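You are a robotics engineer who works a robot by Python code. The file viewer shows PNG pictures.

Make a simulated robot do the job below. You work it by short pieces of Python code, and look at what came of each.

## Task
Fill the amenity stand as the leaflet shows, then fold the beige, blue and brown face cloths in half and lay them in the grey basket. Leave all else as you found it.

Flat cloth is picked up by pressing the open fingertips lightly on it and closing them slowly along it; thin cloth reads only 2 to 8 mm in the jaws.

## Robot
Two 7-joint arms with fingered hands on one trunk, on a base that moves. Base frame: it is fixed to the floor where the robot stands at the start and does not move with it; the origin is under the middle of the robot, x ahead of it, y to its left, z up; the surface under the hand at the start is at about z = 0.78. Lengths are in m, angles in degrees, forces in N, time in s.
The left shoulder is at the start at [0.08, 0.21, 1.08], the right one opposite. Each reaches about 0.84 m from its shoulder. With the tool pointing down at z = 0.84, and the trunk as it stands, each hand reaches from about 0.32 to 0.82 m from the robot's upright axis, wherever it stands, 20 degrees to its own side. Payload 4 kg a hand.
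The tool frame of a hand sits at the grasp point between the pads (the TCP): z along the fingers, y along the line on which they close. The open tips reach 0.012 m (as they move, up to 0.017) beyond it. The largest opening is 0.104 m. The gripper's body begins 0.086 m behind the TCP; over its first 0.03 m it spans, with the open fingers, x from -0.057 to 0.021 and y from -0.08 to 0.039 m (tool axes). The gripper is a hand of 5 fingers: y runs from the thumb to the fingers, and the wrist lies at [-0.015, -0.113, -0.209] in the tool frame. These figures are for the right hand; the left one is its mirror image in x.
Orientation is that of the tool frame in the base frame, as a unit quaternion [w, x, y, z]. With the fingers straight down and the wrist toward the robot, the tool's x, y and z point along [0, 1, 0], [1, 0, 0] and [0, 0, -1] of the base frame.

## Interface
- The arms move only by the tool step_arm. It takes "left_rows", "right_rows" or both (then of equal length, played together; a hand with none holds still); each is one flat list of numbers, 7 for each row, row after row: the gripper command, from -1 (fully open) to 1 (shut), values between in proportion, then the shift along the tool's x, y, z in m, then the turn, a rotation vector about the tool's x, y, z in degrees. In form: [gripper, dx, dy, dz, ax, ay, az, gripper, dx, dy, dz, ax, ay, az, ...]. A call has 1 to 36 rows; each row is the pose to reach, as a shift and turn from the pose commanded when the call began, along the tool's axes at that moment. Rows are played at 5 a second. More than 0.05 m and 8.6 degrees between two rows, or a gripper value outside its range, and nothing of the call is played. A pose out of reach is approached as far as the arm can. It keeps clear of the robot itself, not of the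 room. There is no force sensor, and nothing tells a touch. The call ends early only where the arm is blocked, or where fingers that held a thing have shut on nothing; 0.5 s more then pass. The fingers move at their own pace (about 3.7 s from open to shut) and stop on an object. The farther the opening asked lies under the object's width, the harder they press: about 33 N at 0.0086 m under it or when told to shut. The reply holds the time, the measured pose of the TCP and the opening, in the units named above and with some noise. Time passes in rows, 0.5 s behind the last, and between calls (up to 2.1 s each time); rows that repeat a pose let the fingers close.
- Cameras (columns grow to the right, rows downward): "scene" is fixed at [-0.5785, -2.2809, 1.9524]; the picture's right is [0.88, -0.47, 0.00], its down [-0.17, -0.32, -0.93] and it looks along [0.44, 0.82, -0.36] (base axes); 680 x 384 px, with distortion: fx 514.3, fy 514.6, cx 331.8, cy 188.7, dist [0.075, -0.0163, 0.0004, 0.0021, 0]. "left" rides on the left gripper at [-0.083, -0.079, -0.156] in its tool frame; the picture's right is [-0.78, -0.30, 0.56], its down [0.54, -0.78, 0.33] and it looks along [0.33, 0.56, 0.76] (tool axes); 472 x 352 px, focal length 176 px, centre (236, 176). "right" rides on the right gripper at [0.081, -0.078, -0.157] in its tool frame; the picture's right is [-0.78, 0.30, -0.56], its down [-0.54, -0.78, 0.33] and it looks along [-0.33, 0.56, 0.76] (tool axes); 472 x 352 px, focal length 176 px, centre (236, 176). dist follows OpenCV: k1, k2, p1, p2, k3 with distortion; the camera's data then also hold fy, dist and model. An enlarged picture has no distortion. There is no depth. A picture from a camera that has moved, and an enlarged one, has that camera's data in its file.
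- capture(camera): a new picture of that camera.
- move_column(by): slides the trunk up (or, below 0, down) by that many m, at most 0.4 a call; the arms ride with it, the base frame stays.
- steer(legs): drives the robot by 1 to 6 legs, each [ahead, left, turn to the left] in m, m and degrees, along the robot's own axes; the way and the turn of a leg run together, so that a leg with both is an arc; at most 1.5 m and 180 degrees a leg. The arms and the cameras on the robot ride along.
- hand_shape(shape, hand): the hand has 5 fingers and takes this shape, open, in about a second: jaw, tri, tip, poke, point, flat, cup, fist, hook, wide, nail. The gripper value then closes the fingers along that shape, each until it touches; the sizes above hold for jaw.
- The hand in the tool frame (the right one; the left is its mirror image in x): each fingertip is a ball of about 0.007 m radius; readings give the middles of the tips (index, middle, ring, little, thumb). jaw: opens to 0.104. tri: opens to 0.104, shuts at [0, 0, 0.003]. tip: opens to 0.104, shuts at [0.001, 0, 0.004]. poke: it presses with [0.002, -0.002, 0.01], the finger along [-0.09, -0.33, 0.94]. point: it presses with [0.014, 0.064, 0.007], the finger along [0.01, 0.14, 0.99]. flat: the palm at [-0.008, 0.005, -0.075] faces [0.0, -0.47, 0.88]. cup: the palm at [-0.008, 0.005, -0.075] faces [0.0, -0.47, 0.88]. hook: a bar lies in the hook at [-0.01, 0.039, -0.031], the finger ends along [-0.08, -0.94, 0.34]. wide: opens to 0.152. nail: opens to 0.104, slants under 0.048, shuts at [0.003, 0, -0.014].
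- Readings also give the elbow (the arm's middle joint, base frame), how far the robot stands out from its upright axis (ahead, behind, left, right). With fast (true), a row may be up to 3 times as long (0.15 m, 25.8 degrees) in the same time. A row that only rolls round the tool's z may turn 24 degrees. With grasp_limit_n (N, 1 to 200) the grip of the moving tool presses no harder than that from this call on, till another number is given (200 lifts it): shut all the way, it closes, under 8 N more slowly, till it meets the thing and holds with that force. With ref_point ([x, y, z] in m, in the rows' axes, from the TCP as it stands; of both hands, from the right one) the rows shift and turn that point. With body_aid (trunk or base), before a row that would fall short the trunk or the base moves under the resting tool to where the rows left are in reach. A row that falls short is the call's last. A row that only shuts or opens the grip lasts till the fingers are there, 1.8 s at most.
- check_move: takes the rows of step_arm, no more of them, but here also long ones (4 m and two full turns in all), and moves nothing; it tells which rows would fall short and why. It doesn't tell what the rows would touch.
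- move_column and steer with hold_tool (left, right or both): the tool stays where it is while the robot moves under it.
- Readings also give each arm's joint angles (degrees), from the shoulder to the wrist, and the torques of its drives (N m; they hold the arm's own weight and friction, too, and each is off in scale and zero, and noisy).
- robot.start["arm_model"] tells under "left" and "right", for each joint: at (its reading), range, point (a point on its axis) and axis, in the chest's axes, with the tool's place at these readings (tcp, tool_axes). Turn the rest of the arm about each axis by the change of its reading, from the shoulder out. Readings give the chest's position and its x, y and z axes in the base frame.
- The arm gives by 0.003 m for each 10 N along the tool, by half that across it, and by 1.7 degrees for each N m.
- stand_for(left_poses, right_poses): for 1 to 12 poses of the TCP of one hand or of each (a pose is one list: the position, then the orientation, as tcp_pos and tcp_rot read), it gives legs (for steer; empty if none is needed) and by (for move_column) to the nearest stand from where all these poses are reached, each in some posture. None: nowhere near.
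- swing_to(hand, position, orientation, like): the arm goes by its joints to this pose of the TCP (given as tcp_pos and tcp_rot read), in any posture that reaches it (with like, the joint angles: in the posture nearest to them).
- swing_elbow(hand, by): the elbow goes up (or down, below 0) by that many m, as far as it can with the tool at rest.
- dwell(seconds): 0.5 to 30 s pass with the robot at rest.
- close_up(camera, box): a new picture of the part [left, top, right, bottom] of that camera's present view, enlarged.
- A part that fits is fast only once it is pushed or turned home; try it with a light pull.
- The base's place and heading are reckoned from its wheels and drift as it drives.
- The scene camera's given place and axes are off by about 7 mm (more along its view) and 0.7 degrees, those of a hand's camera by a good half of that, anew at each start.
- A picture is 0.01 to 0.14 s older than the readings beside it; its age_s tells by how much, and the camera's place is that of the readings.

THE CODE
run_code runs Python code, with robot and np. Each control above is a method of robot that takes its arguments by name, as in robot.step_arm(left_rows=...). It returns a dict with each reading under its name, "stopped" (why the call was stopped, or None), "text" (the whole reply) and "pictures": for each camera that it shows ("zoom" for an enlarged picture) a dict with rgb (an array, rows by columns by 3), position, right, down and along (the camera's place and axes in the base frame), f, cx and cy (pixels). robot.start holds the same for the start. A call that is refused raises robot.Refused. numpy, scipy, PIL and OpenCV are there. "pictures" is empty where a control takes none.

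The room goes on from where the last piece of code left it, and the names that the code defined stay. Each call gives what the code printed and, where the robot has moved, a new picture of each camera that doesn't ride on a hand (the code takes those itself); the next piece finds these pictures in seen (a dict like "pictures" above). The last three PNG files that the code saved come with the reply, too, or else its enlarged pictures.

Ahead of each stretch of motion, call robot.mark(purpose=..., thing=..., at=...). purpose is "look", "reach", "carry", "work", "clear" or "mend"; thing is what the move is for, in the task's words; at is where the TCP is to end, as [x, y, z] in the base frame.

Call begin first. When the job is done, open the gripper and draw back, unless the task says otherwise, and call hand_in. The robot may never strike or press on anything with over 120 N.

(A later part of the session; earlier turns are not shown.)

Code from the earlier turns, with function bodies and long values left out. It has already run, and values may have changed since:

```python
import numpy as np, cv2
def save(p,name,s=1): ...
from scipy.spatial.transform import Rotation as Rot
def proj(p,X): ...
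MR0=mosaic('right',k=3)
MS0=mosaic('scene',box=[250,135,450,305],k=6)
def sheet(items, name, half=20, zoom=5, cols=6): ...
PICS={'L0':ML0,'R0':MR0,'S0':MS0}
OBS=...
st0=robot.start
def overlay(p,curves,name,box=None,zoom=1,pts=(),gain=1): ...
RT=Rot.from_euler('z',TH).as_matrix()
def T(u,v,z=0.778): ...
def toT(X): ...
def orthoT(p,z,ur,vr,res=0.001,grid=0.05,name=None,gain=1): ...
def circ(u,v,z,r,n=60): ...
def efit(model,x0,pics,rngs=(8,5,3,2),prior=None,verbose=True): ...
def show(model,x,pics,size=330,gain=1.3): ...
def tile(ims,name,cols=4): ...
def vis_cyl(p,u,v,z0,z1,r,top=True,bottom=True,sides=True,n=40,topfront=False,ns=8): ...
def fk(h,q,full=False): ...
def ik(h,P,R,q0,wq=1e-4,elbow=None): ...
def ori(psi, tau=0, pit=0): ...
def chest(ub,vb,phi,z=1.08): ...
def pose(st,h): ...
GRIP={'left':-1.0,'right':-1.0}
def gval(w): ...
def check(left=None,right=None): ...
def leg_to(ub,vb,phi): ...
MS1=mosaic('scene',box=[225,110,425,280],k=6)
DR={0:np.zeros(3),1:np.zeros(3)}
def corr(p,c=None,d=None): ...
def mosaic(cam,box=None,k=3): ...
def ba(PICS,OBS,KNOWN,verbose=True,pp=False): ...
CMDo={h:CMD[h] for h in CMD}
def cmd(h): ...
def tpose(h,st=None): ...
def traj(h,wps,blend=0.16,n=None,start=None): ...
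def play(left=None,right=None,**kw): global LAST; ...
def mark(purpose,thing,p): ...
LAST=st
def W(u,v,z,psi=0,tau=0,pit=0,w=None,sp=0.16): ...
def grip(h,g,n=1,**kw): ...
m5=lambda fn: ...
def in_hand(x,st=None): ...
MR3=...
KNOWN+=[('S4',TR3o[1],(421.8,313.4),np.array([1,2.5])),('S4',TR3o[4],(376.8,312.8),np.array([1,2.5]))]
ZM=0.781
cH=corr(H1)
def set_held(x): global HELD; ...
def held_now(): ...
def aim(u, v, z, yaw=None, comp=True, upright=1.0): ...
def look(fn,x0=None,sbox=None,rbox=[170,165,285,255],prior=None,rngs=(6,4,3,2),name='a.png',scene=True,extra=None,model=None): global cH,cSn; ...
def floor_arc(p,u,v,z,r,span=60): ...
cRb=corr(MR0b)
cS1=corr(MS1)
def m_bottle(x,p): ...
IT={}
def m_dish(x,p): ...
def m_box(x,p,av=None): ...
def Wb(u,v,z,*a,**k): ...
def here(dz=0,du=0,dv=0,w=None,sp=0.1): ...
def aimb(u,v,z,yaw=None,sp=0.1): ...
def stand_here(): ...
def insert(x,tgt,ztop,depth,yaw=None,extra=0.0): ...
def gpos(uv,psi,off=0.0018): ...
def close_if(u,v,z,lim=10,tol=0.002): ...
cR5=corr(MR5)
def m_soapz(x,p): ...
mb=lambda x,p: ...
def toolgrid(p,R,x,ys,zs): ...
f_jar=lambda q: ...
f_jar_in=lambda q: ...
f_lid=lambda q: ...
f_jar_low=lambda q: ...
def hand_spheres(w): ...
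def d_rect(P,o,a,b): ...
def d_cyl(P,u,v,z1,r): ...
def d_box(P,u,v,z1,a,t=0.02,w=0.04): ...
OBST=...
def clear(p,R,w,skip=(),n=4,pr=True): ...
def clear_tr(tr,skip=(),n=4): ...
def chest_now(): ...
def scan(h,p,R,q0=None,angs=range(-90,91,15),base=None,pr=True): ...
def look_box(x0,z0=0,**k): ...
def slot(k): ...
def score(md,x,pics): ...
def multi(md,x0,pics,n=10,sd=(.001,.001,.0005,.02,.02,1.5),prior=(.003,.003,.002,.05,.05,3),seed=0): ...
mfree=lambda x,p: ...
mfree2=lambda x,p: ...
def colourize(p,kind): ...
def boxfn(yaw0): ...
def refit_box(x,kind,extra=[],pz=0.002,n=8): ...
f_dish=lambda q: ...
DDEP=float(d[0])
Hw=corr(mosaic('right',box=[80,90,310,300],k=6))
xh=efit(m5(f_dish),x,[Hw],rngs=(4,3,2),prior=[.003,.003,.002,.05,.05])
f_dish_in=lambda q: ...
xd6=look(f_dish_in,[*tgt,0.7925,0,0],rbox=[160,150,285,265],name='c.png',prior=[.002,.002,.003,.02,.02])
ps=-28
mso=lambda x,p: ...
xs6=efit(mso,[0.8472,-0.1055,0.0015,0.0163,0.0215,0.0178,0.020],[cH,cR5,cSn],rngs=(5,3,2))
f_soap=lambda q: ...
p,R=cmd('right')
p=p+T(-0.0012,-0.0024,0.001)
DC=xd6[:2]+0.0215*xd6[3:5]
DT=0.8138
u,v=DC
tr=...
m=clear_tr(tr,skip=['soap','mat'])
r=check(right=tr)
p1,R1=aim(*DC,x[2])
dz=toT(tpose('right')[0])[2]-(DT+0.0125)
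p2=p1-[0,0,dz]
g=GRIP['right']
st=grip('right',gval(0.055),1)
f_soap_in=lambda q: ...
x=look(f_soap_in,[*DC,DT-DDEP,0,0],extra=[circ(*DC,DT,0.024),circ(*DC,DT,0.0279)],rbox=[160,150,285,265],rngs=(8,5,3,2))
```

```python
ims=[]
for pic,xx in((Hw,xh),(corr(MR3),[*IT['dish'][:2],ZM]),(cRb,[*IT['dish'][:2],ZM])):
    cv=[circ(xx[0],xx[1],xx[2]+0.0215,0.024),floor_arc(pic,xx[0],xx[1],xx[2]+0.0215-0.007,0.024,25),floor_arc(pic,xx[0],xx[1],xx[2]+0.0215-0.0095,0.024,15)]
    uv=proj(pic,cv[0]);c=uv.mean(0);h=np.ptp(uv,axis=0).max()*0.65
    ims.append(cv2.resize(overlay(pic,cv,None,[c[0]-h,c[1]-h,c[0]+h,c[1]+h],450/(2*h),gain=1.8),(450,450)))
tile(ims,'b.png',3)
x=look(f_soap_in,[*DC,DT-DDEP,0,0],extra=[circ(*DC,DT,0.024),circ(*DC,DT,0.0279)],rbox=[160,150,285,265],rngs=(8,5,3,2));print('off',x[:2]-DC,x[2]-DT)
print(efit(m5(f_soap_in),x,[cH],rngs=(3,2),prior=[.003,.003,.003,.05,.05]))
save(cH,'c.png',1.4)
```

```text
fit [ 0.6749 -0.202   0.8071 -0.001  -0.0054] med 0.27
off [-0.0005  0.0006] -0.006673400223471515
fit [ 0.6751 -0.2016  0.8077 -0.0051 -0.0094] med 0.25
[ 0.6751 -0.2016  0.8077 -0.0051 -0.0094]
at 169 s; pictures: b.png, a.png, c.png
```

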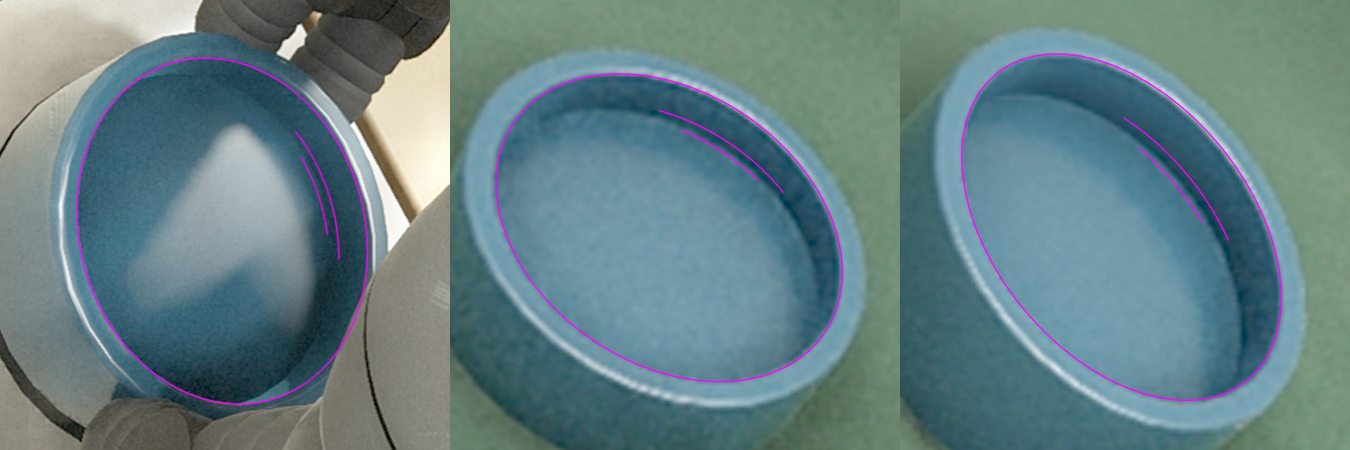

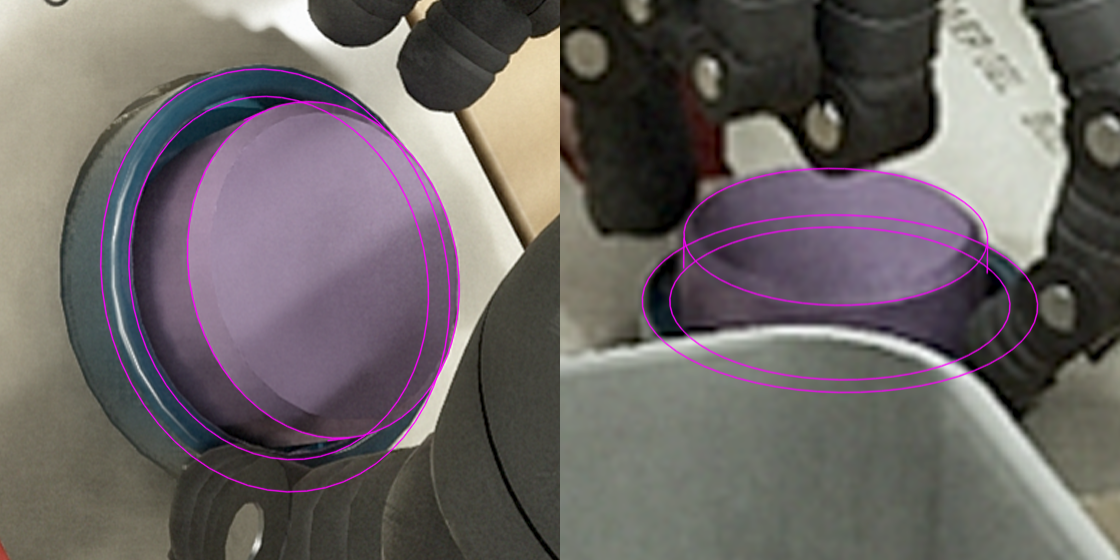

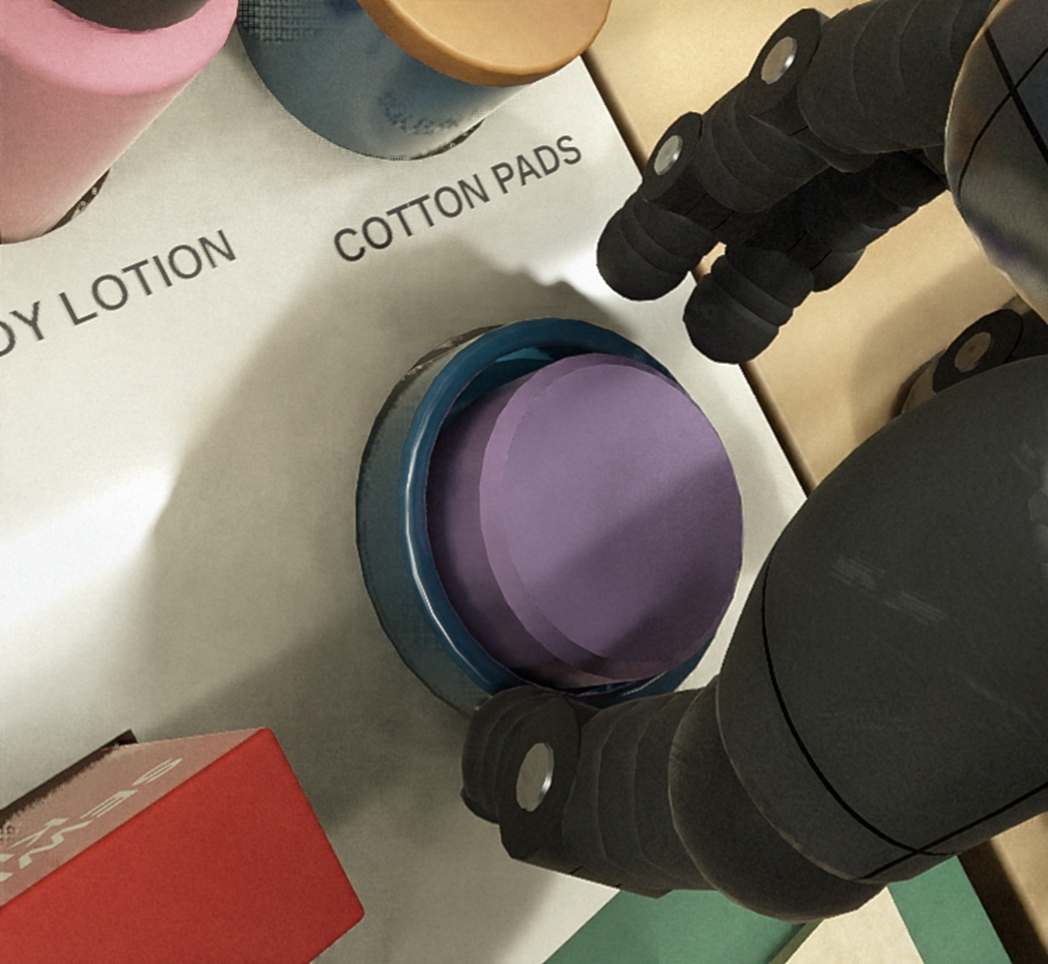

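```python
def rrect(u,v,z,U,V,r,a=0,n=14,nc=6):
    out=[];A=Rot.from_euler('z',a,degrees=True).as_matrix()
    cs=[(1,1),(-1,1),(-1,-1),(1,-1)]
    for i,(sx,sy) in enumerate(cs):
        t=np.radians(90*i+np.linspace(0,90,nc));c=np.array([sx*(U/2-r),sy*(V/2-r)])
        arc=c+r*np.stack([np.cos(t),np.sin(t)],-1);sx2,sy2=cs[(i+1)%4];t2=np.radians(90*(i+1));nx=np.array([sx2*(U/2-r),sy2*(V/2-r)])+r*np.array([np.cos(t2),np.sin(t2)])
        seg=arc[-1]+(nx-arc[-1])*np.linspace(0.04,0.96,n)[:,None]
        for q in(arc,seg): out.append((np.c_[q,np.zeros(len(q))]@A.T+[u,v,z])@RT.T)
    return out
cS0=corr(MS0)
def m_bask(x,p):
    u,v,z,U,V,r,a,z0=x
    return rrect(u,v,z,U,V,r,a)+rrect(u,v,z,U-0.009,V-0.009,r-0.0045,a)+rrect(u,v,z0,U,V,r,a)[3:7]
xk=efit(m_bask,[0.496,-0.433,0.859,0.318,0.29,0.025,0,0.777],[cS0],rngs=(10,6,4,3,2),prior=[1,1,1,1,1,1,100,0.0003])
overlay(cS0,m_bask(xk,cS0),'a.png',[260,600,840,1000],2.2)
orthoT(cS1,0.785,(0.30,0.66),(-0.30,0.66),res=0.0007,name='b.png')
orthoT(corr(MR0),0.785,(0.30,0.70),(-0.50,0.40),res=0.0007,name='c.png')
```

```text
fit [ 0.496  -0.4344  0.8583  0.3196  0.2895  0.025  -0.0611  0.777 ] med 0.19
at 169 s; pictures: a.png, b.png, c.png
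```

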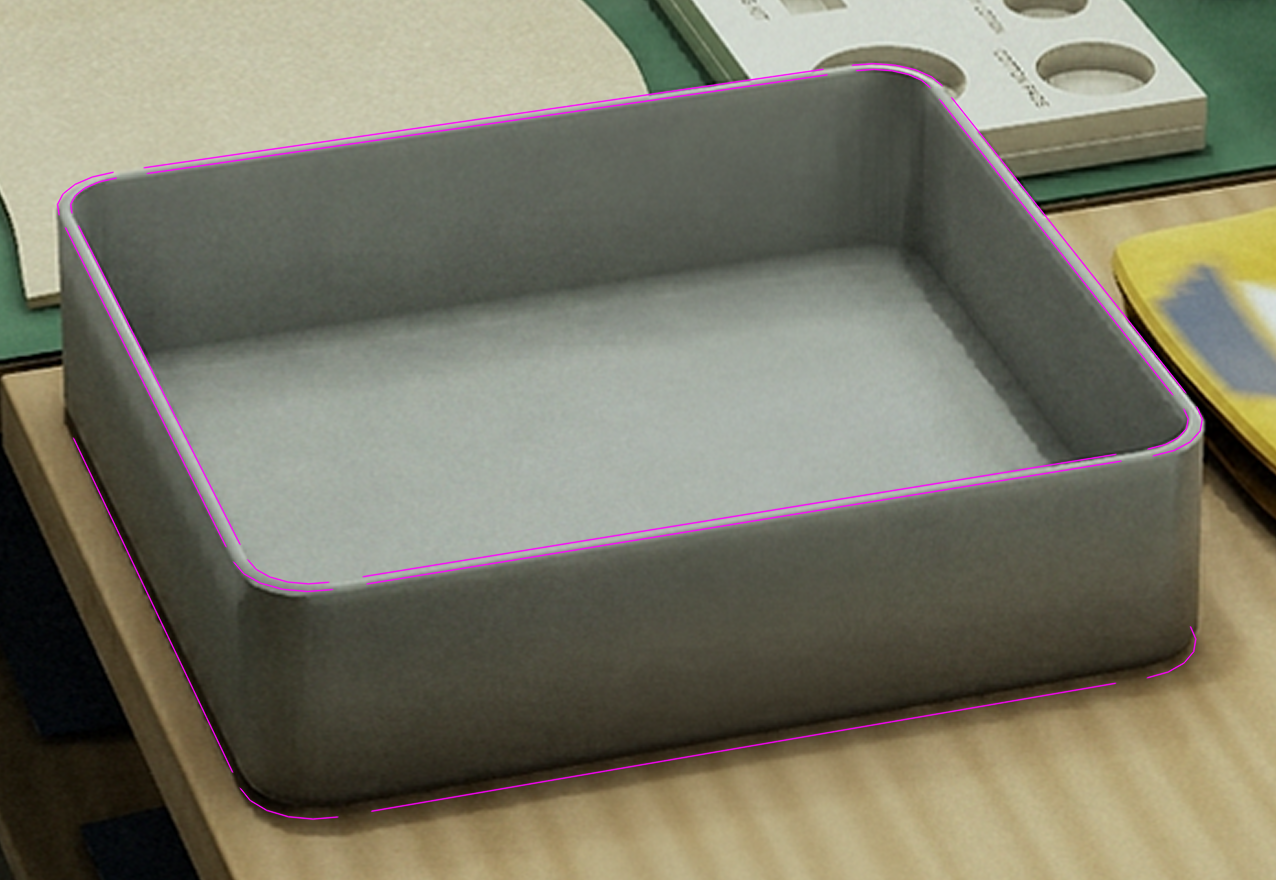

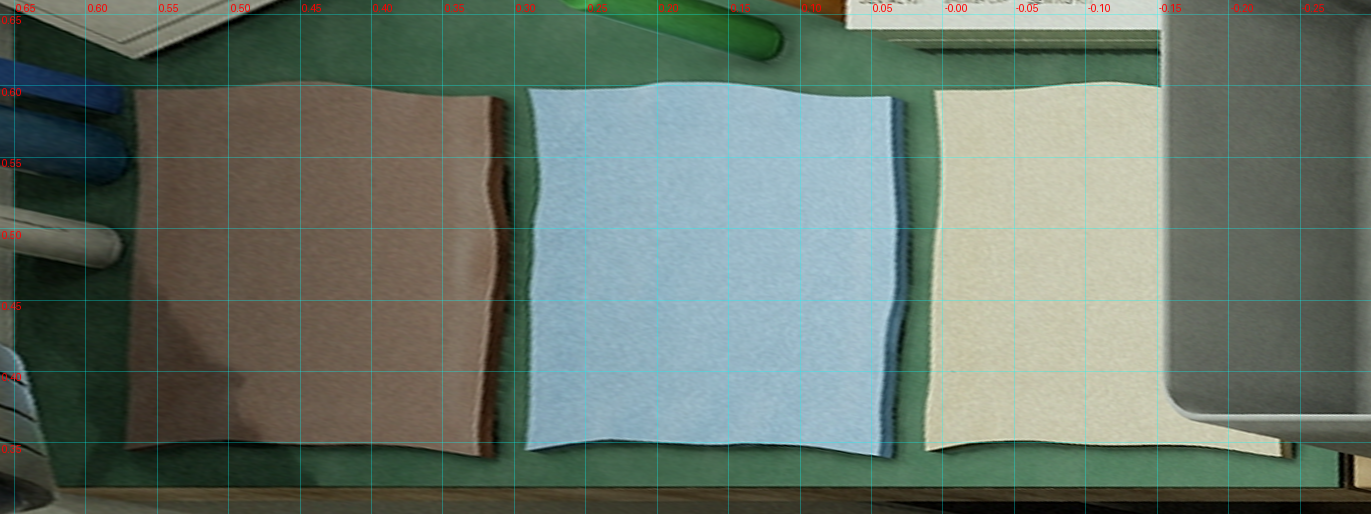

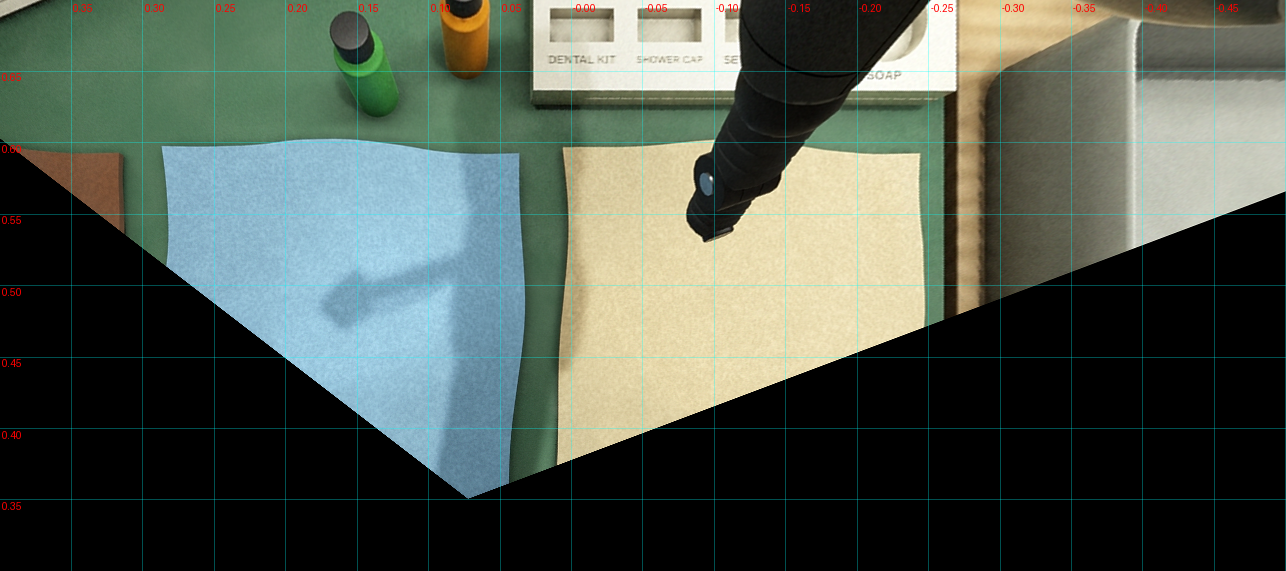

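```python
def oriL(psi,tau=0,pit=0): return ori(psi,-tau,pit)
qL0=np.array(st0['left_joint angles']);qR_out=qL0.copy()
def post(h,base,p,R,ang,q0):
    o=scan(h,p,R,q0=q0,angs=[ang if h=='left' else -ang],base=chest(*base),pr=False)[0];return o
for base in((-0.05,-0.28,0),(-0.08,-0.28,0)):
    print(base)
    for nm,u,vc,z,pit in(('pick',0.4725,-0.1205,0.794,0),('lift',0.50,-0.12,1.0,0),('over',0.60,-0.434,1.0,5),('touch',0.60,-0.434,0.92,10),('lay',0.47,-0.434,0.805,12)):
        for h,sg in(('left',1),('right',-1)):
            t,q,E,e,m=post(h,base,T(u,vc+sg*0.082,z),ori(-sg*20,0,pit),60,qL0);print('  ',nm,h,q.round(),E.round(2),'%.3f %.3f'%(e,m))
def swingdev(qa,qb,h='right'):
    P=np.array([fk(h,qa+(qb-qa)*s)[0] for s in np.linspace(0,1,21)]);d=P[-1]-P[0]
    s=np.clip((P-P[0])@d/max(d@d,1e-9),0,1);return np.linalg.norm(P-P[0]-s[:,None]*d,axis=1).max().round(3),(P[:,2].max()+1.08).round(2),(P[:,2].min()+1.08).round(2)
C,Rc=chest_now();qn=np.array(LAST['right_joint angles'])
qa,e,_=ik('right',Rc.T@(cmd('right')[0]+[0,0,0.10]-C),Rc.T@cmd('right')[1],qn);print(qa.round())
for P in([0.45,-0.30,0.97],[0.55,-0.15,0.97],[0.6,-0.2,0.97],[0.52,0.0,0.95]):
    for ang in(40,60):
        t,qb,E,e,m=post('right',(0,0,0),T(*P),ori(10),ang,qL0);print(P,ang,qb.round(),swingdev(qa,qb))
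```

```text
(-0.05, -0.28, 0)
   pick left [ 64.  59. -79.  98.  55. -67.   9.] [0.12 0.17 0.92] 0.000 0.000
   pick right [  6.  62. -74.  83.  32. -77.  51.] [ 0.29 -0.54  0.94] 0.000 0.000
   lift left [ 50.  84. -56.  88.  74. -88.  11.] [0.2  0.17 1.04] 0.000 0.000
   lift right [ -1.  86. -56.  73.  48. -94.  41.] [ 0.33 -0.5   1.05] 0.000 0.000
   over left [ -3.  89. -57.  53.  48. -78.  29.] [ 0.33 -0.07  1.07] 0.000 0.000
   over right [ 39.  86. -57.  67.  71. -76.   2.] [ 0.25 -0.69  1.05] 0.000 0.000
   touch left [  2.  77. -62.  63.  39. -69.  36.] [ 0.32 -0.05  1.01] 0.000 0.000
   touch right [ 45.  75. -64.  76.  65. -64.   3.] [ 0.22 -0.71  0.99] 0.000 0.000
   lay left [ 12.  58. -80.  93.  18. -72.  58.] [0.27 0.   0.92] 0.000 0.000
   lay right [ 73.  56. -86. 106.  51. -54.  10.] [ 0.08 -0.74  0.91] 0.000 0.000
(-0.08, -0.28, 0)
   pick left [ 58.  61. -77.  91.  56. -65.   7.] [0.12 0.16 0.93] 0.000 0.000
   pick right [  4.  64. -72.  76.  34. -73.  47.] [ 0.26 -0.53  0.94] 0.000 0.000
   lift left [ 46.  85. -56.  81.  73. -86.   8.] [0.19 0.16 1.04] 0.000 0.000
   lift right [ -3.  88. -57.  65.  48. -90.  36.] [ 0.3  -0.49  1.06] 0.000 0.000
   over left [ -7.  91. -58.  42.  49. -73.  23.] [ 0.3  -0.09  1.08] 0.000 0.000
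   over right [ 35.  88. -57.  58.  71. -74.  -2.] [ 0.23 -0.67  1.06] 0.000 0.000
   touch left [ -1.  79. -61.  54.  41. -64.  31.] [ 0.29 -0.06  1.02] 0.000 0.000
   touch right [ 40.  77. -63.  67.  66. -62.  -1.] [ 0.21 -0.69  1.  ] 0.000 0.000
   lay left [ 11.  60. -77.  87.  20. -68.  54.] [ 0.25 -0.    0.93] 0.000 0.000
   lay right [ 67.  57. -83.  99.  52. -53.   9.] [ 0.08 -0.73  0.92] 0.000 0.000
[ 40.  71.  58.  95. -67. -85.  -9.]
[0.45, -0.3, 0.97] 40 [  61.   65.  -42.  111.   62. -106.   15.] (np.float64(0.271), np.float64(1.16), np.float64(0.93))
[0.45, -0.3, 0.97] 60 [ 72.  78. -57. 111.  75. -91.  21.] (np.float64(0.342), np.float64(1.25), np.float64(0.93))
[0.55, -0.15, 0.97] 40 [  26.   68.  -42.   94.   41. -104.   26.] (np.float64(0.29), np.float64(1.13), np.float64(0.93))
[0.55, -0.15, 0.97] 60 [ 36.  80. -58.  94.  57. -93.  35.] (np.float64(0.347), np.float64(1.22), np.float64(0.93))
[0.6, -0.2, 0.97] 40 [ 30.  72. -41.  82.  44. -96.  16.] (np.float64(0.28), np.float64(1.13), np.float64(0.93))
[0.6, -0.2, 0.97] 60 [ 38.  82. -58.  82.  59. -86.  24.] (np.float64(0.333), np.float64(1.21), np.float64(0.93))
[0.52, 0.0, 0.95] 40 [   3.   66.  -43.   93.   27. -108.   40.] (np.float64(0.328), np.float64(1.11), np.float64(0.93))
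[0.52, 0.0, 0.95] 60 [  12.   78.  -60.   93.   44. -100.   52.] (np.float64(0.378), np.float64(1.19), np.float64(0.93))
at 169 s; pictures: none, as the robot has not moved
```

```python
OBST.pop('soap')
OBST['dish']=lambda P:np.minimum(d_cyl(P,*DC,0.8143,0.028),d_cyl(P,*DC,0.826,0.0215))
tr=traj('right',[here(0.05,sp=0.1),W(0.65,-0.23,0.92,-50,0,3,w=0.058,sp=0.15),W(0.56,-0.33,0.94,-32,0,8,w=0.06,sp=0.18)])
m=clear_tr(tr[2:]);r=check(right=tr)
o=scan('right',tr[-1][0],tr[-1][1],angs=[45,60,75])
for b in((0.01,-0.11,30),(-0.06,-0.28,0)):o=scan('right',tr[-1][0],tr[-1][1],angs=[45,60],base=chest(*b),q0=o[0][1])
assert 'every row is in reach' in r['text']
mark('clear','soap',tr[-1][0])
st=play(right=tr)
MR6=mosaic('right',k=3);save(MR6,'a.png')
F1=mosaic('scene',box=[325,195,405,255],k=6);save(F1,'b.png',2)
```

```text
[(15.3, 'dish', 'thumb0', 0), (22.5, 'jar', 'index0', 0), (23.5, 'red', 'thumb0', 0), (33.7, 'stand', 'thumb0', 0)]
every row is in reach
right fingertips at the last pose, as now bent (base frame): [[0.513, -0.455, 0.941], [0.501, -0.468, 0.941], [0.454, -0.446, 0.996], [0.444, -0.453, 1.0], [0.456, -0.413, 0.932]]
75 [ 68.  84.  74. 104. -43. -95. -71.] elbow [ 0.56 -0.01  1.04] miss 0.000 0.000
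60 [  73.   73.   63.  104.  -33. -102.  -61.] elbow [ 0.54 -0.03  0.98] miss 0.000 0.000
45 [  79.   63.   52.  104.  -21. -108.  -50.] elbow [ 0.51 -0.06  0.93] miss 0.000 0.000
60 [-20.  70.  64. 122. -62. -83. -29.] elbow [ 0.35 -0.03  0.97] miss 0.000 0.000
45 [-13.  59.  53. 122. -55. -94. -22.] elbow [ 0.36 -0.07  0.92] miss 0.000 0.000
60 [-58.  79.  61.  68. -89. -72.  28.] elbow [ 0.16 -0.23  1.01] miss 0.000 0.000
45 [-53.  72.  48.  68. -77. -80.  29.] elbow [ 0.18 -0.26  0.98] miss 0.000 0.000
right t 171.6 tcpT [ 0.5608 -0.3308  0.941 ] err mm [ 0.8 -0.8  1. ] deg [-0.12  0.03 -0.16] w 0.0598 q [72.0, 75.4, 65.5, 103.0, -34.9, -101.0, -63.2] elbowT [ 0.54 -0.03  1.  ]
at 172 s; pictures: scene, a.png, b.png
```

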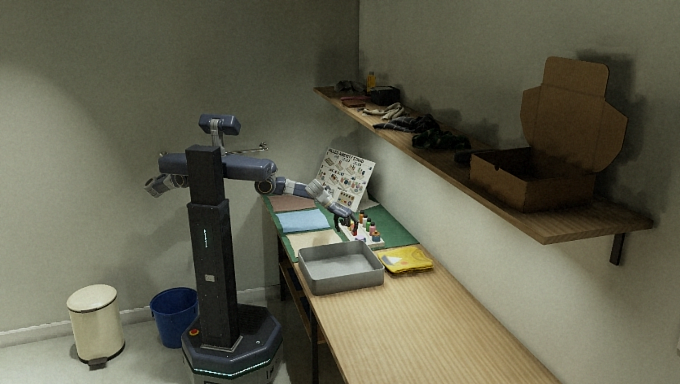

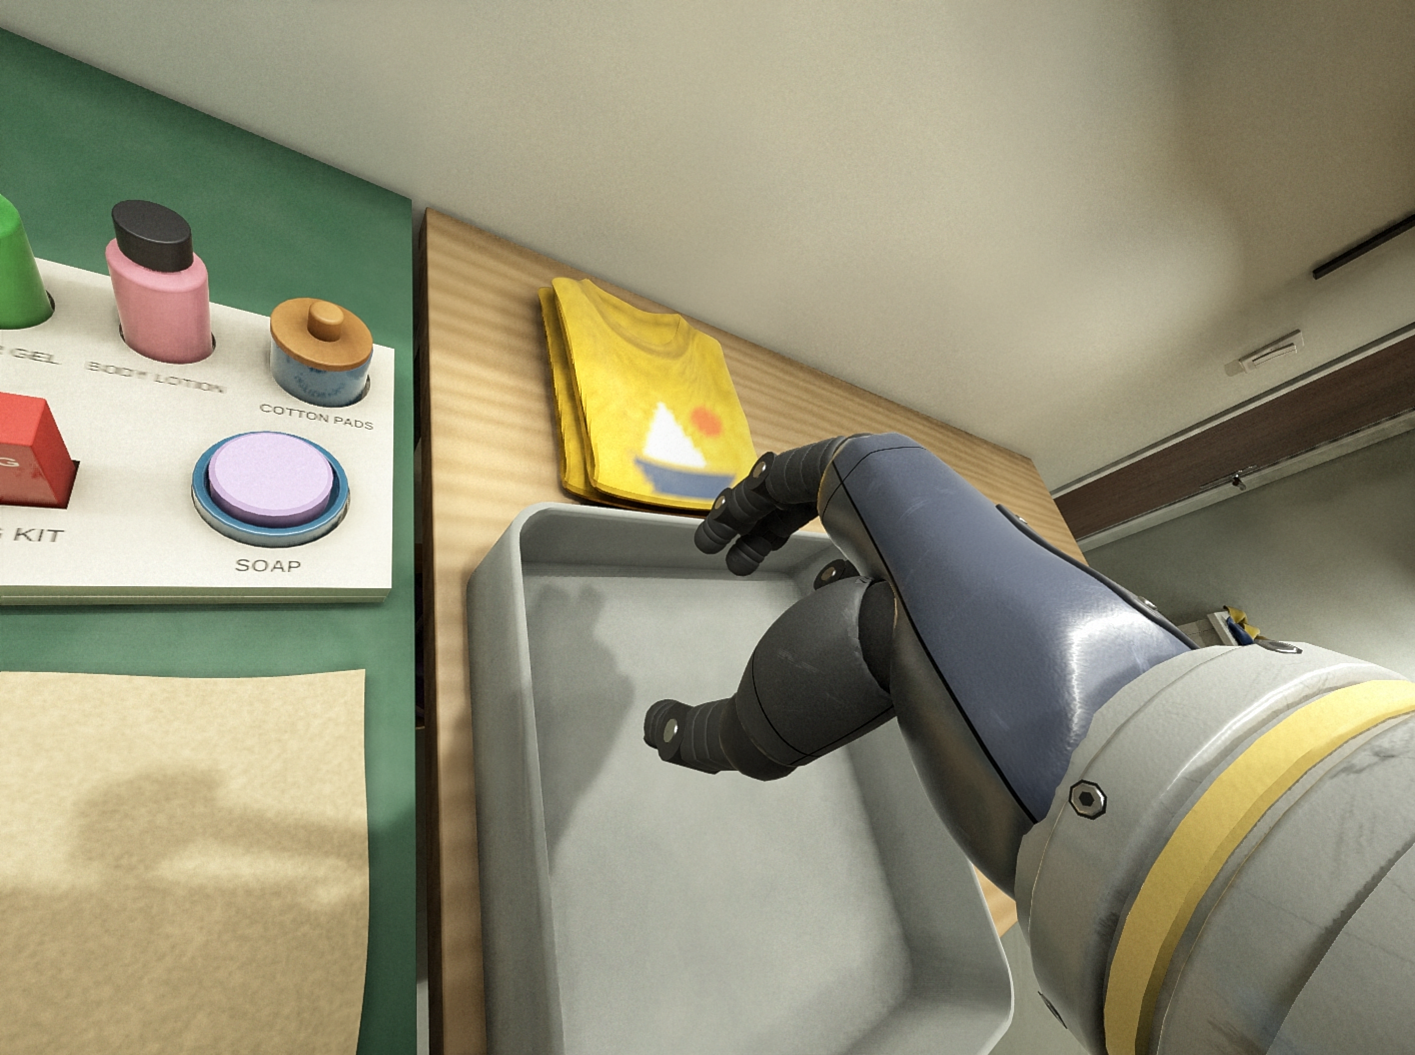

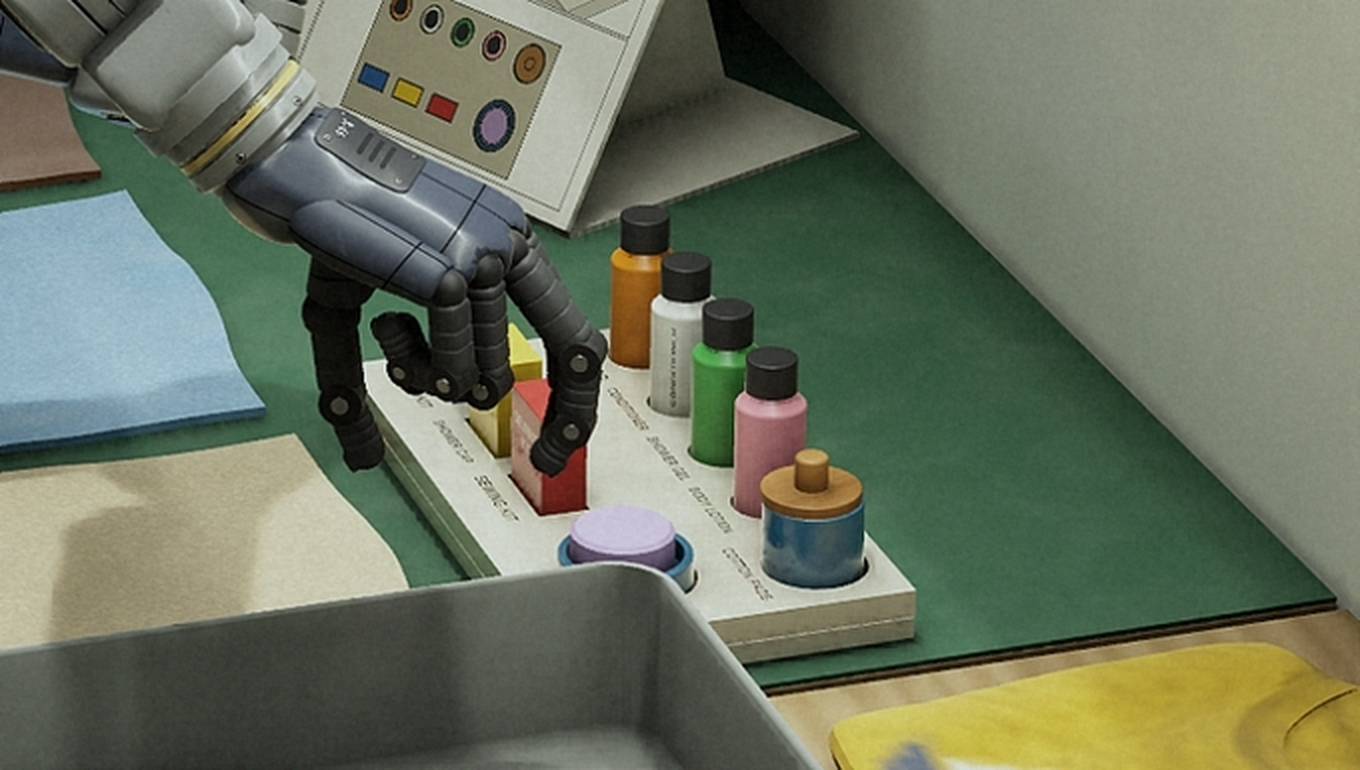

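```python
cR6=corr(MR6)
m_rim=lambda x,p:rrect(*x[:7])+rrect(x[0],x[1],x[2],x[3]-0.009,x[4]-0.009,x[5]-0.0045,x[6])
xk=efit(m_rim,xk[:7],[cR6,cS0],rngs=(5,3,2));BK=xk.copy()
overlay(cR6,m_rim(xk,cR6),'a.png',[420,450,1100,1055],1.6)
leg=leg_to(-0.06,-0.28,0);print(leg)
mark('reach','beige face cloth',cmd('right')[0])
st=robot.steer(legs=[leg],hold_tool='right');LAST=st
EP=2;DR[2]=DR[1].copy()
for h in CMDo: CMDo[h]=pose(st,h)
print(st['text']);print(toT([*st['robot x, y, heading'][:2],0]),toT(tpose('right')[0]),toT(tpose('left')[0]))
MR7=mosaic('right',k=3);ML7=mosaic('left',k=3);save(MR7,'b.png');save(ML7,'c.png')
```

```text
fit [ 0.4957 -0.4359  0.8591  0.3191  0.2899  0.0259  0.0063] med 0.09
[-0.2647143460731903, -0.25896628596683585, -59.3]
time_s: 180.3
left_tcp_pos: [0.2583, -0.0887, 0.9104]
left_tcp_rot: [-0.102, 0.773, 0.621, -0.082]
left_grip_width: 0.1037
left_shape: jaw
left_fingertips: [[-0.0063, 0.0576, 0.0029], [0.0107, 0.0584, 0.0044], [0.0276, 0.0598, -0.0004], [0.0432, 0.0567, -0.0185], [-0.0006, -0.0587, 0.0019]]
left_joint angles: [67.2, 69.0, -58.0, 132.3, 73.7, -114.7, 49.5]
left_joint torques: [-1.45, 6.72, 3.89, 0.25, -0.22, 0.37, 0.26]
left_elbow: [0.154, 0.171, 0.962]
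right_tcp_pos: [0.4835, -0.4319, 0.9403]
right_tcp_rot: [0.063, 0.918, 0.39, 0.026]
right_grip_width: 0.0598
right_shape: tri
right_fingertips: [[0.0091, 0.0373, 0.0042], [-0.0089, 0.0378, 0.0046], [-0.0248, -0.0074, -0.056], [-0.036, -0.0071, -0.0618], [-0.0001, -0.0369, 0.0032]]
right_joint angles: [-45.1, 66.1, 30.4, 69.1, -62.5, -89.4, 31.8]
right_joint torques: [0.06, 14.83, -3.48, 3.25, -0.68, 1.15, -0.04]
right_elbow: [0.138, -0.321, 0.943]
trunk travel left (down, up): [-0.455, 0.385]
robot x, y, heading: [-0.1178, -0.2527, -12.3]
stands out: [0.68, 0.27, 0.55, 0.3]
chest position: [-0.1117, -0.2509, 1.0797]
chest axes: [[0.9767, -0.2147, -0.0027], [0.2147, 0.9767, -0.0018], [0.003, 0.0012, 1.0]]
[-0.0636 -0.2714  0.    ] [ 0.5611 -0.3253  0.9403] [ 0.2714 -0.0344  0.9104]
at 180 s; pictures: scene, a.png, b.png, c.png
```

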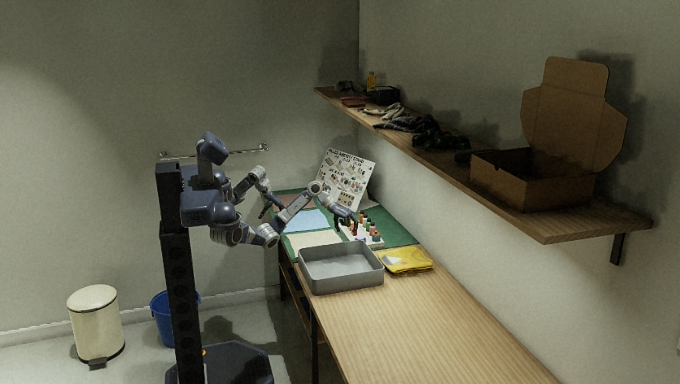

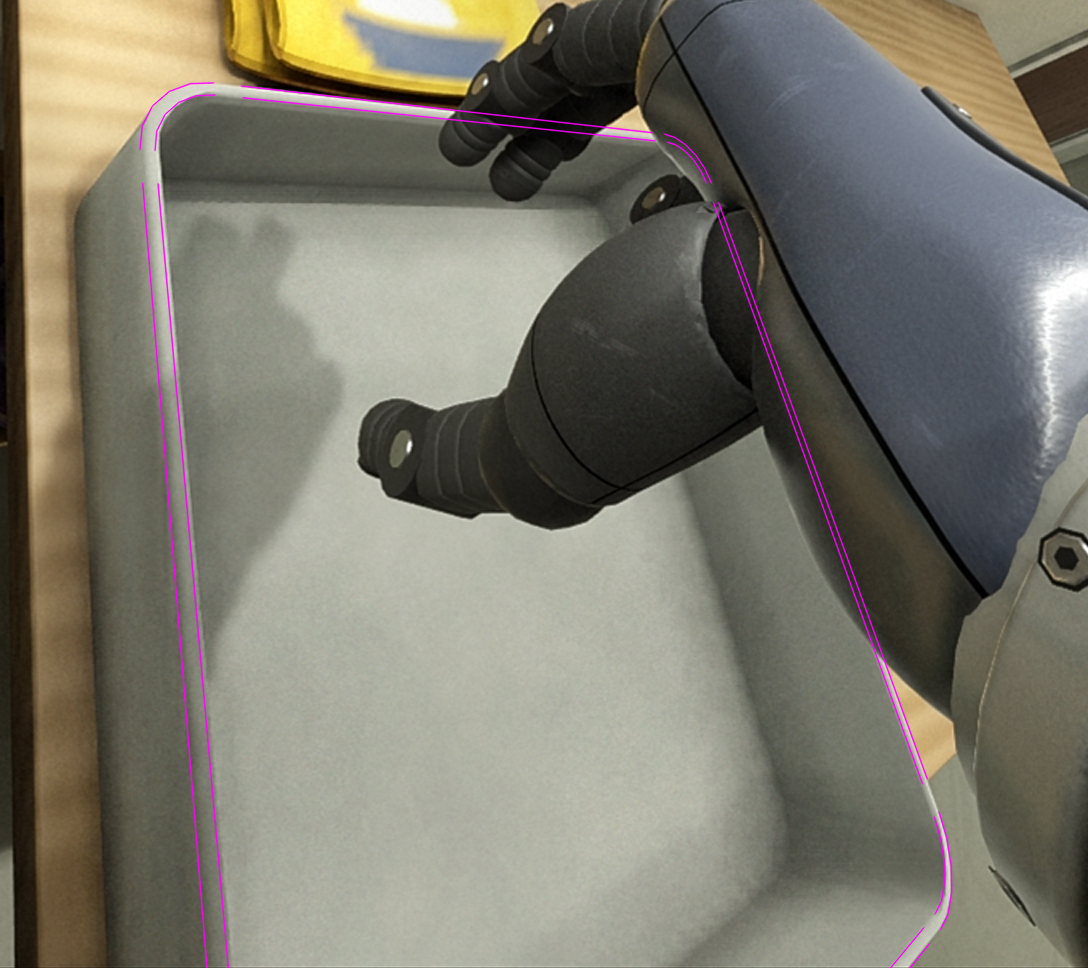

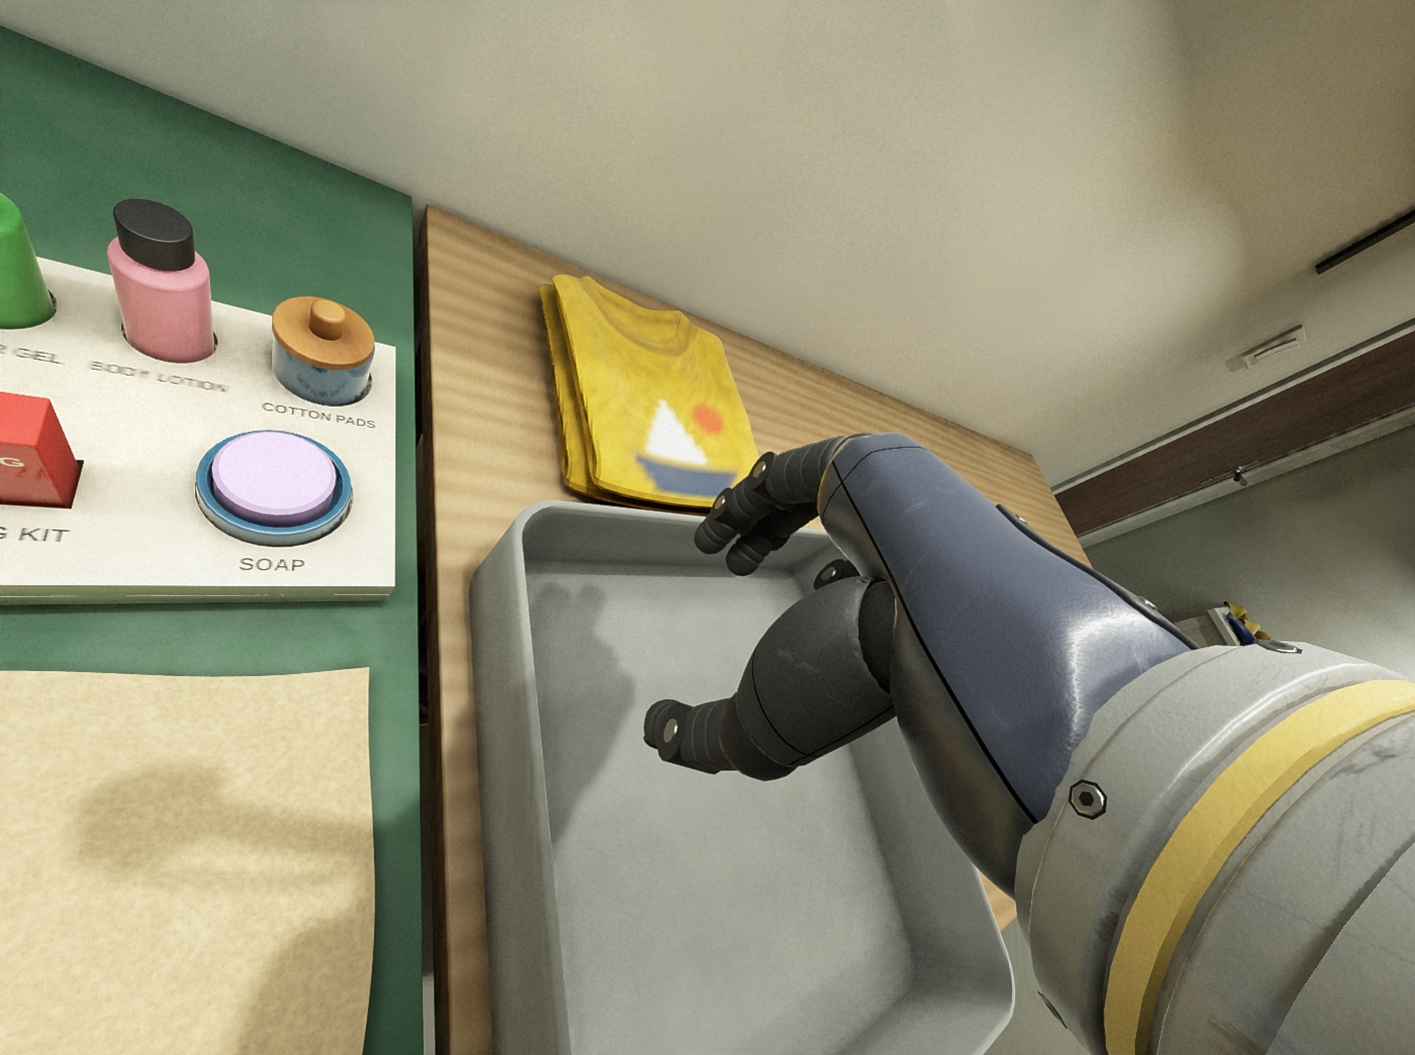

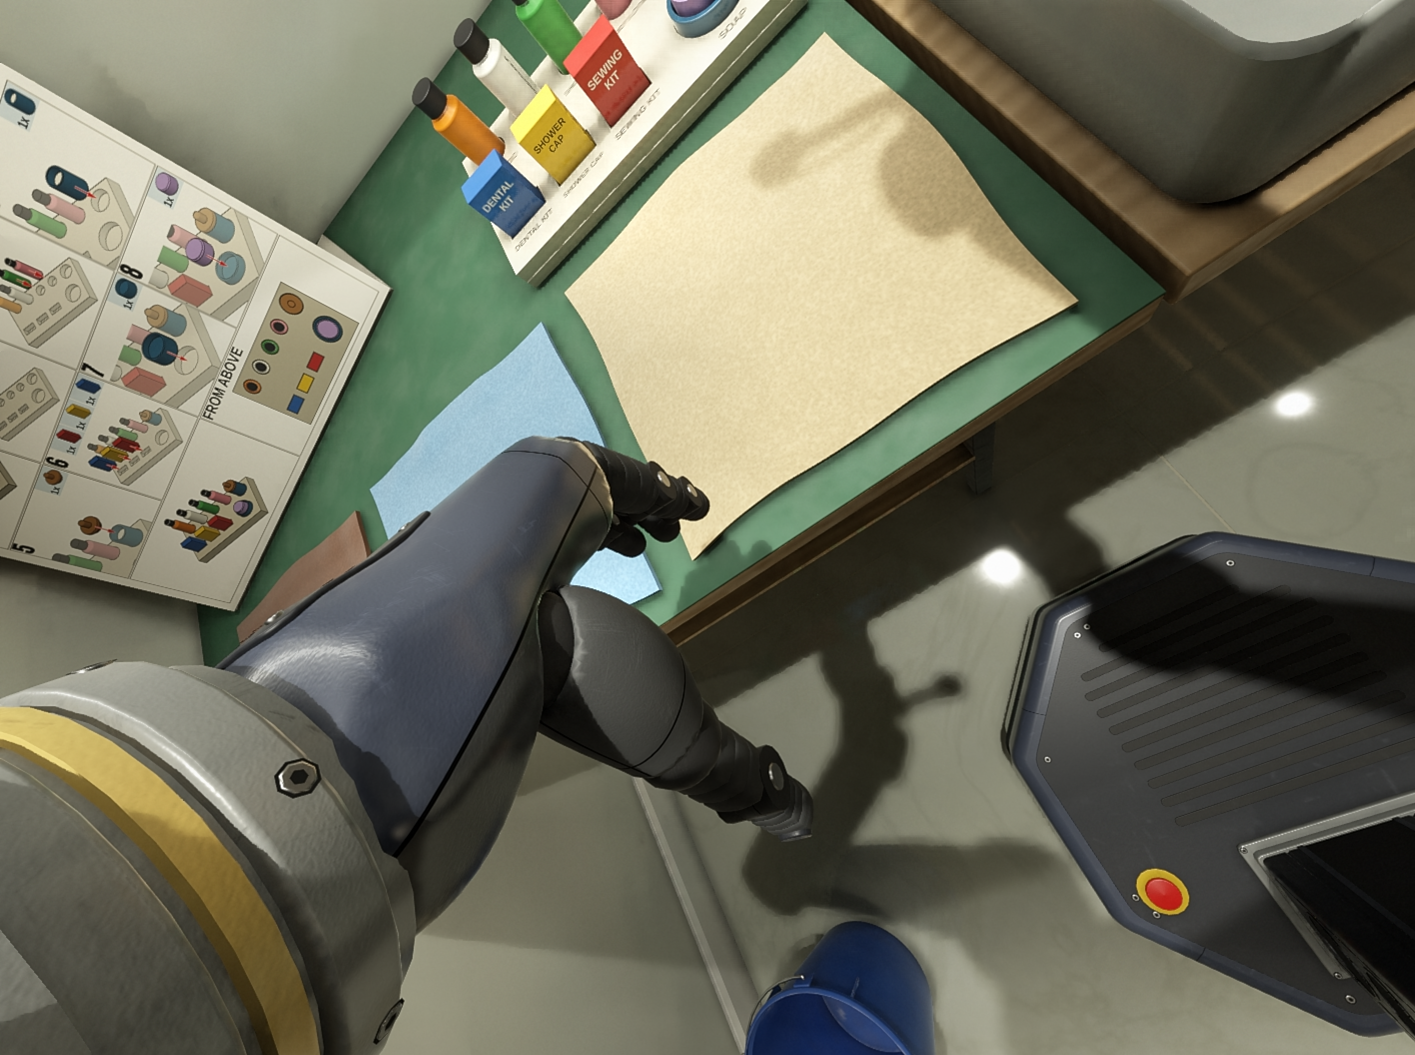

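```python
MR6['ep']=1;PICS.update(R6=MR6,R7=MR7,L7=ML7)
add={'beige_fl':(565,293),'blue_fr':(542,322),'blue_fl':(370,490),'brown_fr':(358,511),'leaf_c':(391,290),'leaf_bl':(234,610),'st_nl':(517,272),'blue_nr':(661,589),'soap':(328,329),'r':(316,362),'b':(296,404),'lid':(291,303)}
new={'beige_fr':{'L7':(825,33),'R6':(365,669),'R7':(370,667),'R0':(811,851)},'st_nr':{'R6':(391,588),'R7':(395,586),'R0':(850,813)},'st_fr':{'R6':(394,348),'R7':(396,346),'S1':(957,793)},'beige_nl':{'L7':(693,559),'S1':(362,751)},'beige_nr':{'L7':(1078,300),'S1':(422,885)},'mat_fr':{'R6':(411,199),'R7':(412,196),'S1':(1167,798)}}
it=[(k,ML7,*uv) for k,uv in add.items()]+[(k+c,PICS[c],*uv) for k,o in new.items() for c,uv in o.items()]
sheet(it,'a.png',half=16,zoom=6,cols=7)
```

```text
at 180 s; pictures: a.png
```

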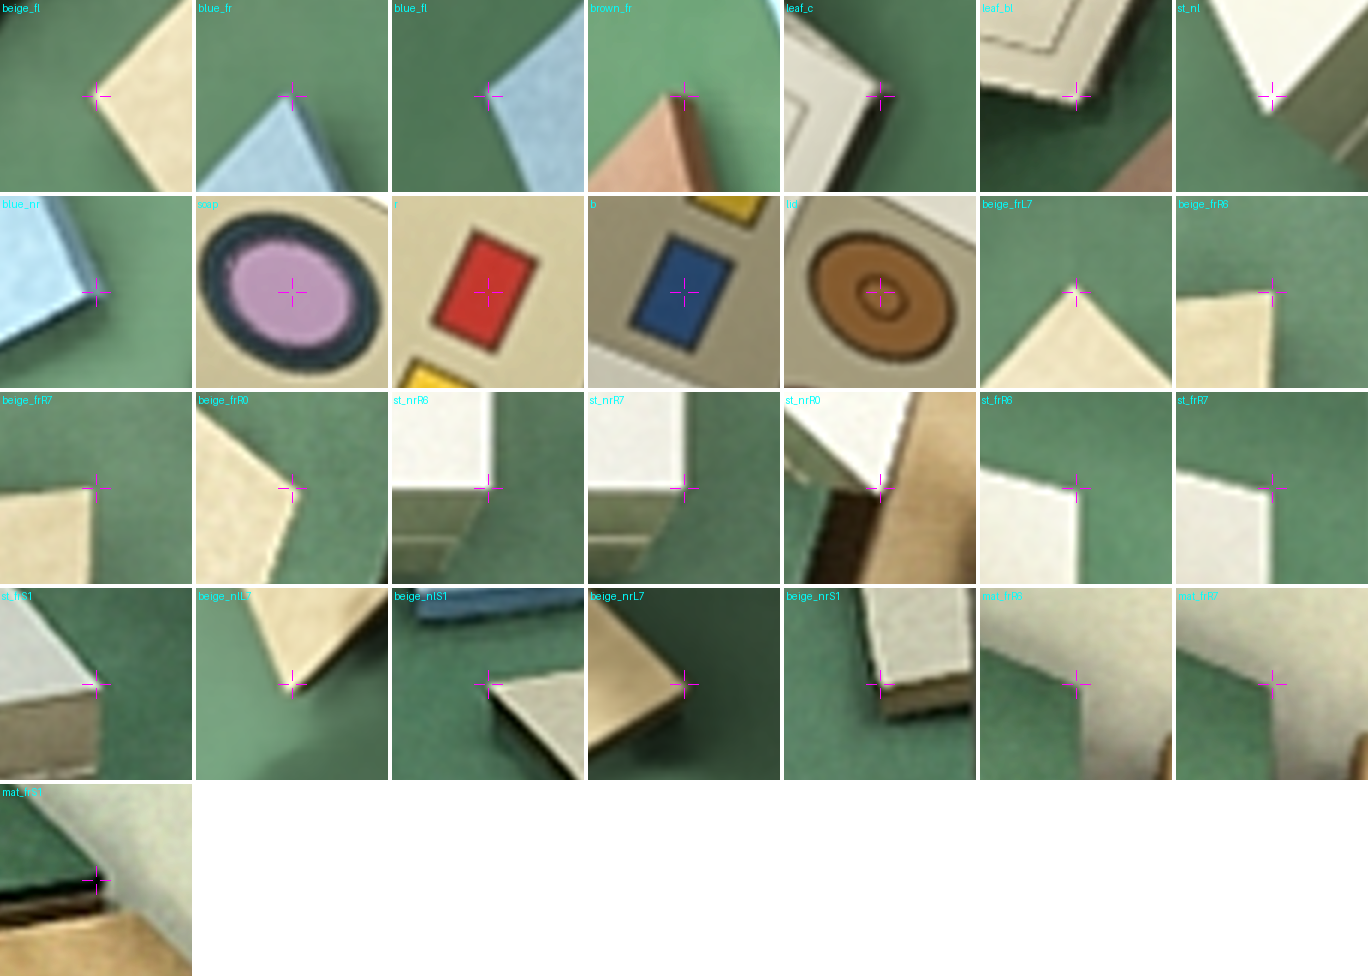

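```python
for k,uv in {'beige_fl':(564.3,293),'blue_fr':(541,321),'blue_fl':(370,489.5),'brown_fr':(355.3,510.5),'leaf_c':(391,288.7),'leaf_bl':(234.3,611.3),'st_nl':(516.3,275.2),'blue_nr':(660,589),'soap':(327.7,329.2),'r':(315.4,362),'b':(295.5,404.3),'lid':(291.3,303.8)}.items():OBS[k]['L7']=uv
OBS.update({'beige_fr':{'L7':(825,31.3),'R6':(365.3,668.7),'R7':(369.3,666.7),'R0':(812.3,851.5)},'st_nr':{'R6':(391.8,588),'R7':(395.2,586.2),'R0':(850.2,814.3)},'st_fr':{'R6':(394.5,348.8),'R7':(395.8,346.8),'S1':(957.5,793.3)},'beige_nl':{'L7':(692.3,560.5),'S1':(361.7,751.3)},'beige_nr':{'L7':(1078,300),'S1':(422.2,885.3)},'mat_fr':{'R6':(411.7,199.7),'R7':(411.8,196.8),'S1':(1168.3,796.5)}})
PTS=ba(PICS,OBS,KNOWN)
for k in('beige_fl','beige_fr','beige_nl','beige_nr','blue_fl','blue_fr','blue_nl','blue_nr','brown_fl','brown_fr','brown_nl','brown_nr','st_nl','st_nr'):print(k,toT(PTS[k]))
cS1=corr(MS1);cL7=corr(ML7)
BK=efit(m_rim,BK,[corr(MR6),corr(MR7),corr(MS0)],rngs=(5,3,2))
orthoT(cL7,0.785,(0.30,0.66),(-0.30,0.10),res=0.0005,grid=0.02,name='a.png')
print(toT(tpose('right')[0]),toT(tpose('left')[0]),toT(chest_now()[0]))
```

```text
left [-6.1 -3.4 -1.1] [0.23 0.13 0.25] sd [0.5 0.6 0.7] [0.1  0.08 0.07]
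right [ 0.  -0.9 -5.4] [ 0.04 -0.2  -0.38] sd [0.5 0.4 0.6] [0.09 0.09 0.05]
scene [0.5 2.3 9.4] [0.47 0.01 0.61] sd [3.6 3.6 3.7] [0.07 0.07 0.09]
drift 1 [ 0.7  0.3 -3.2] [0.5 0.9 1. ]
drift 2 [-2.2 -4.8 -0.2] [0.7 1.1 1.4]
rms 0.47513392002264637 max 3.0842193013616757
beige_fl [0.5972 0.0067 0.7848]
beige_fr [ 0.5926 -0.2435  0.7854]
beige_nl [0.3445 0.0141 0.7837]
beige_nr [ 0.3405 -0.2361  0.7845]
blue_fl [0.597  0.2862 0.7869]
blue_fr [0.5927 0.0369 0.7849]
blue_nl [0.3447 0.2935 0.7841]
blue_nr [0.3406 0.0442 0.7851]
brown_fl [0.597  0.5661 0.786 ]
brown_fr [0.5924 0.3165 0.7858]
brown_nl [0.345  0.573  0.7856]
brown_nr [0.3408 0.3241 0.7857]
st_nl [0.6281 0.0289 0.8035]
st_nr [ 0.6279 -0.2517  0.803 ]
fit [ 0.4956 -0.4365  0.8591  0.3191  0.2895  0.0252 -0.0504] med 0.11
[ 0.5604 -0.3291  0.9403] [ 0.2698 -0.0392  0.9104] [-0.0593 -0.2736  1.0797]
at 180 s; pictures: a.png
```

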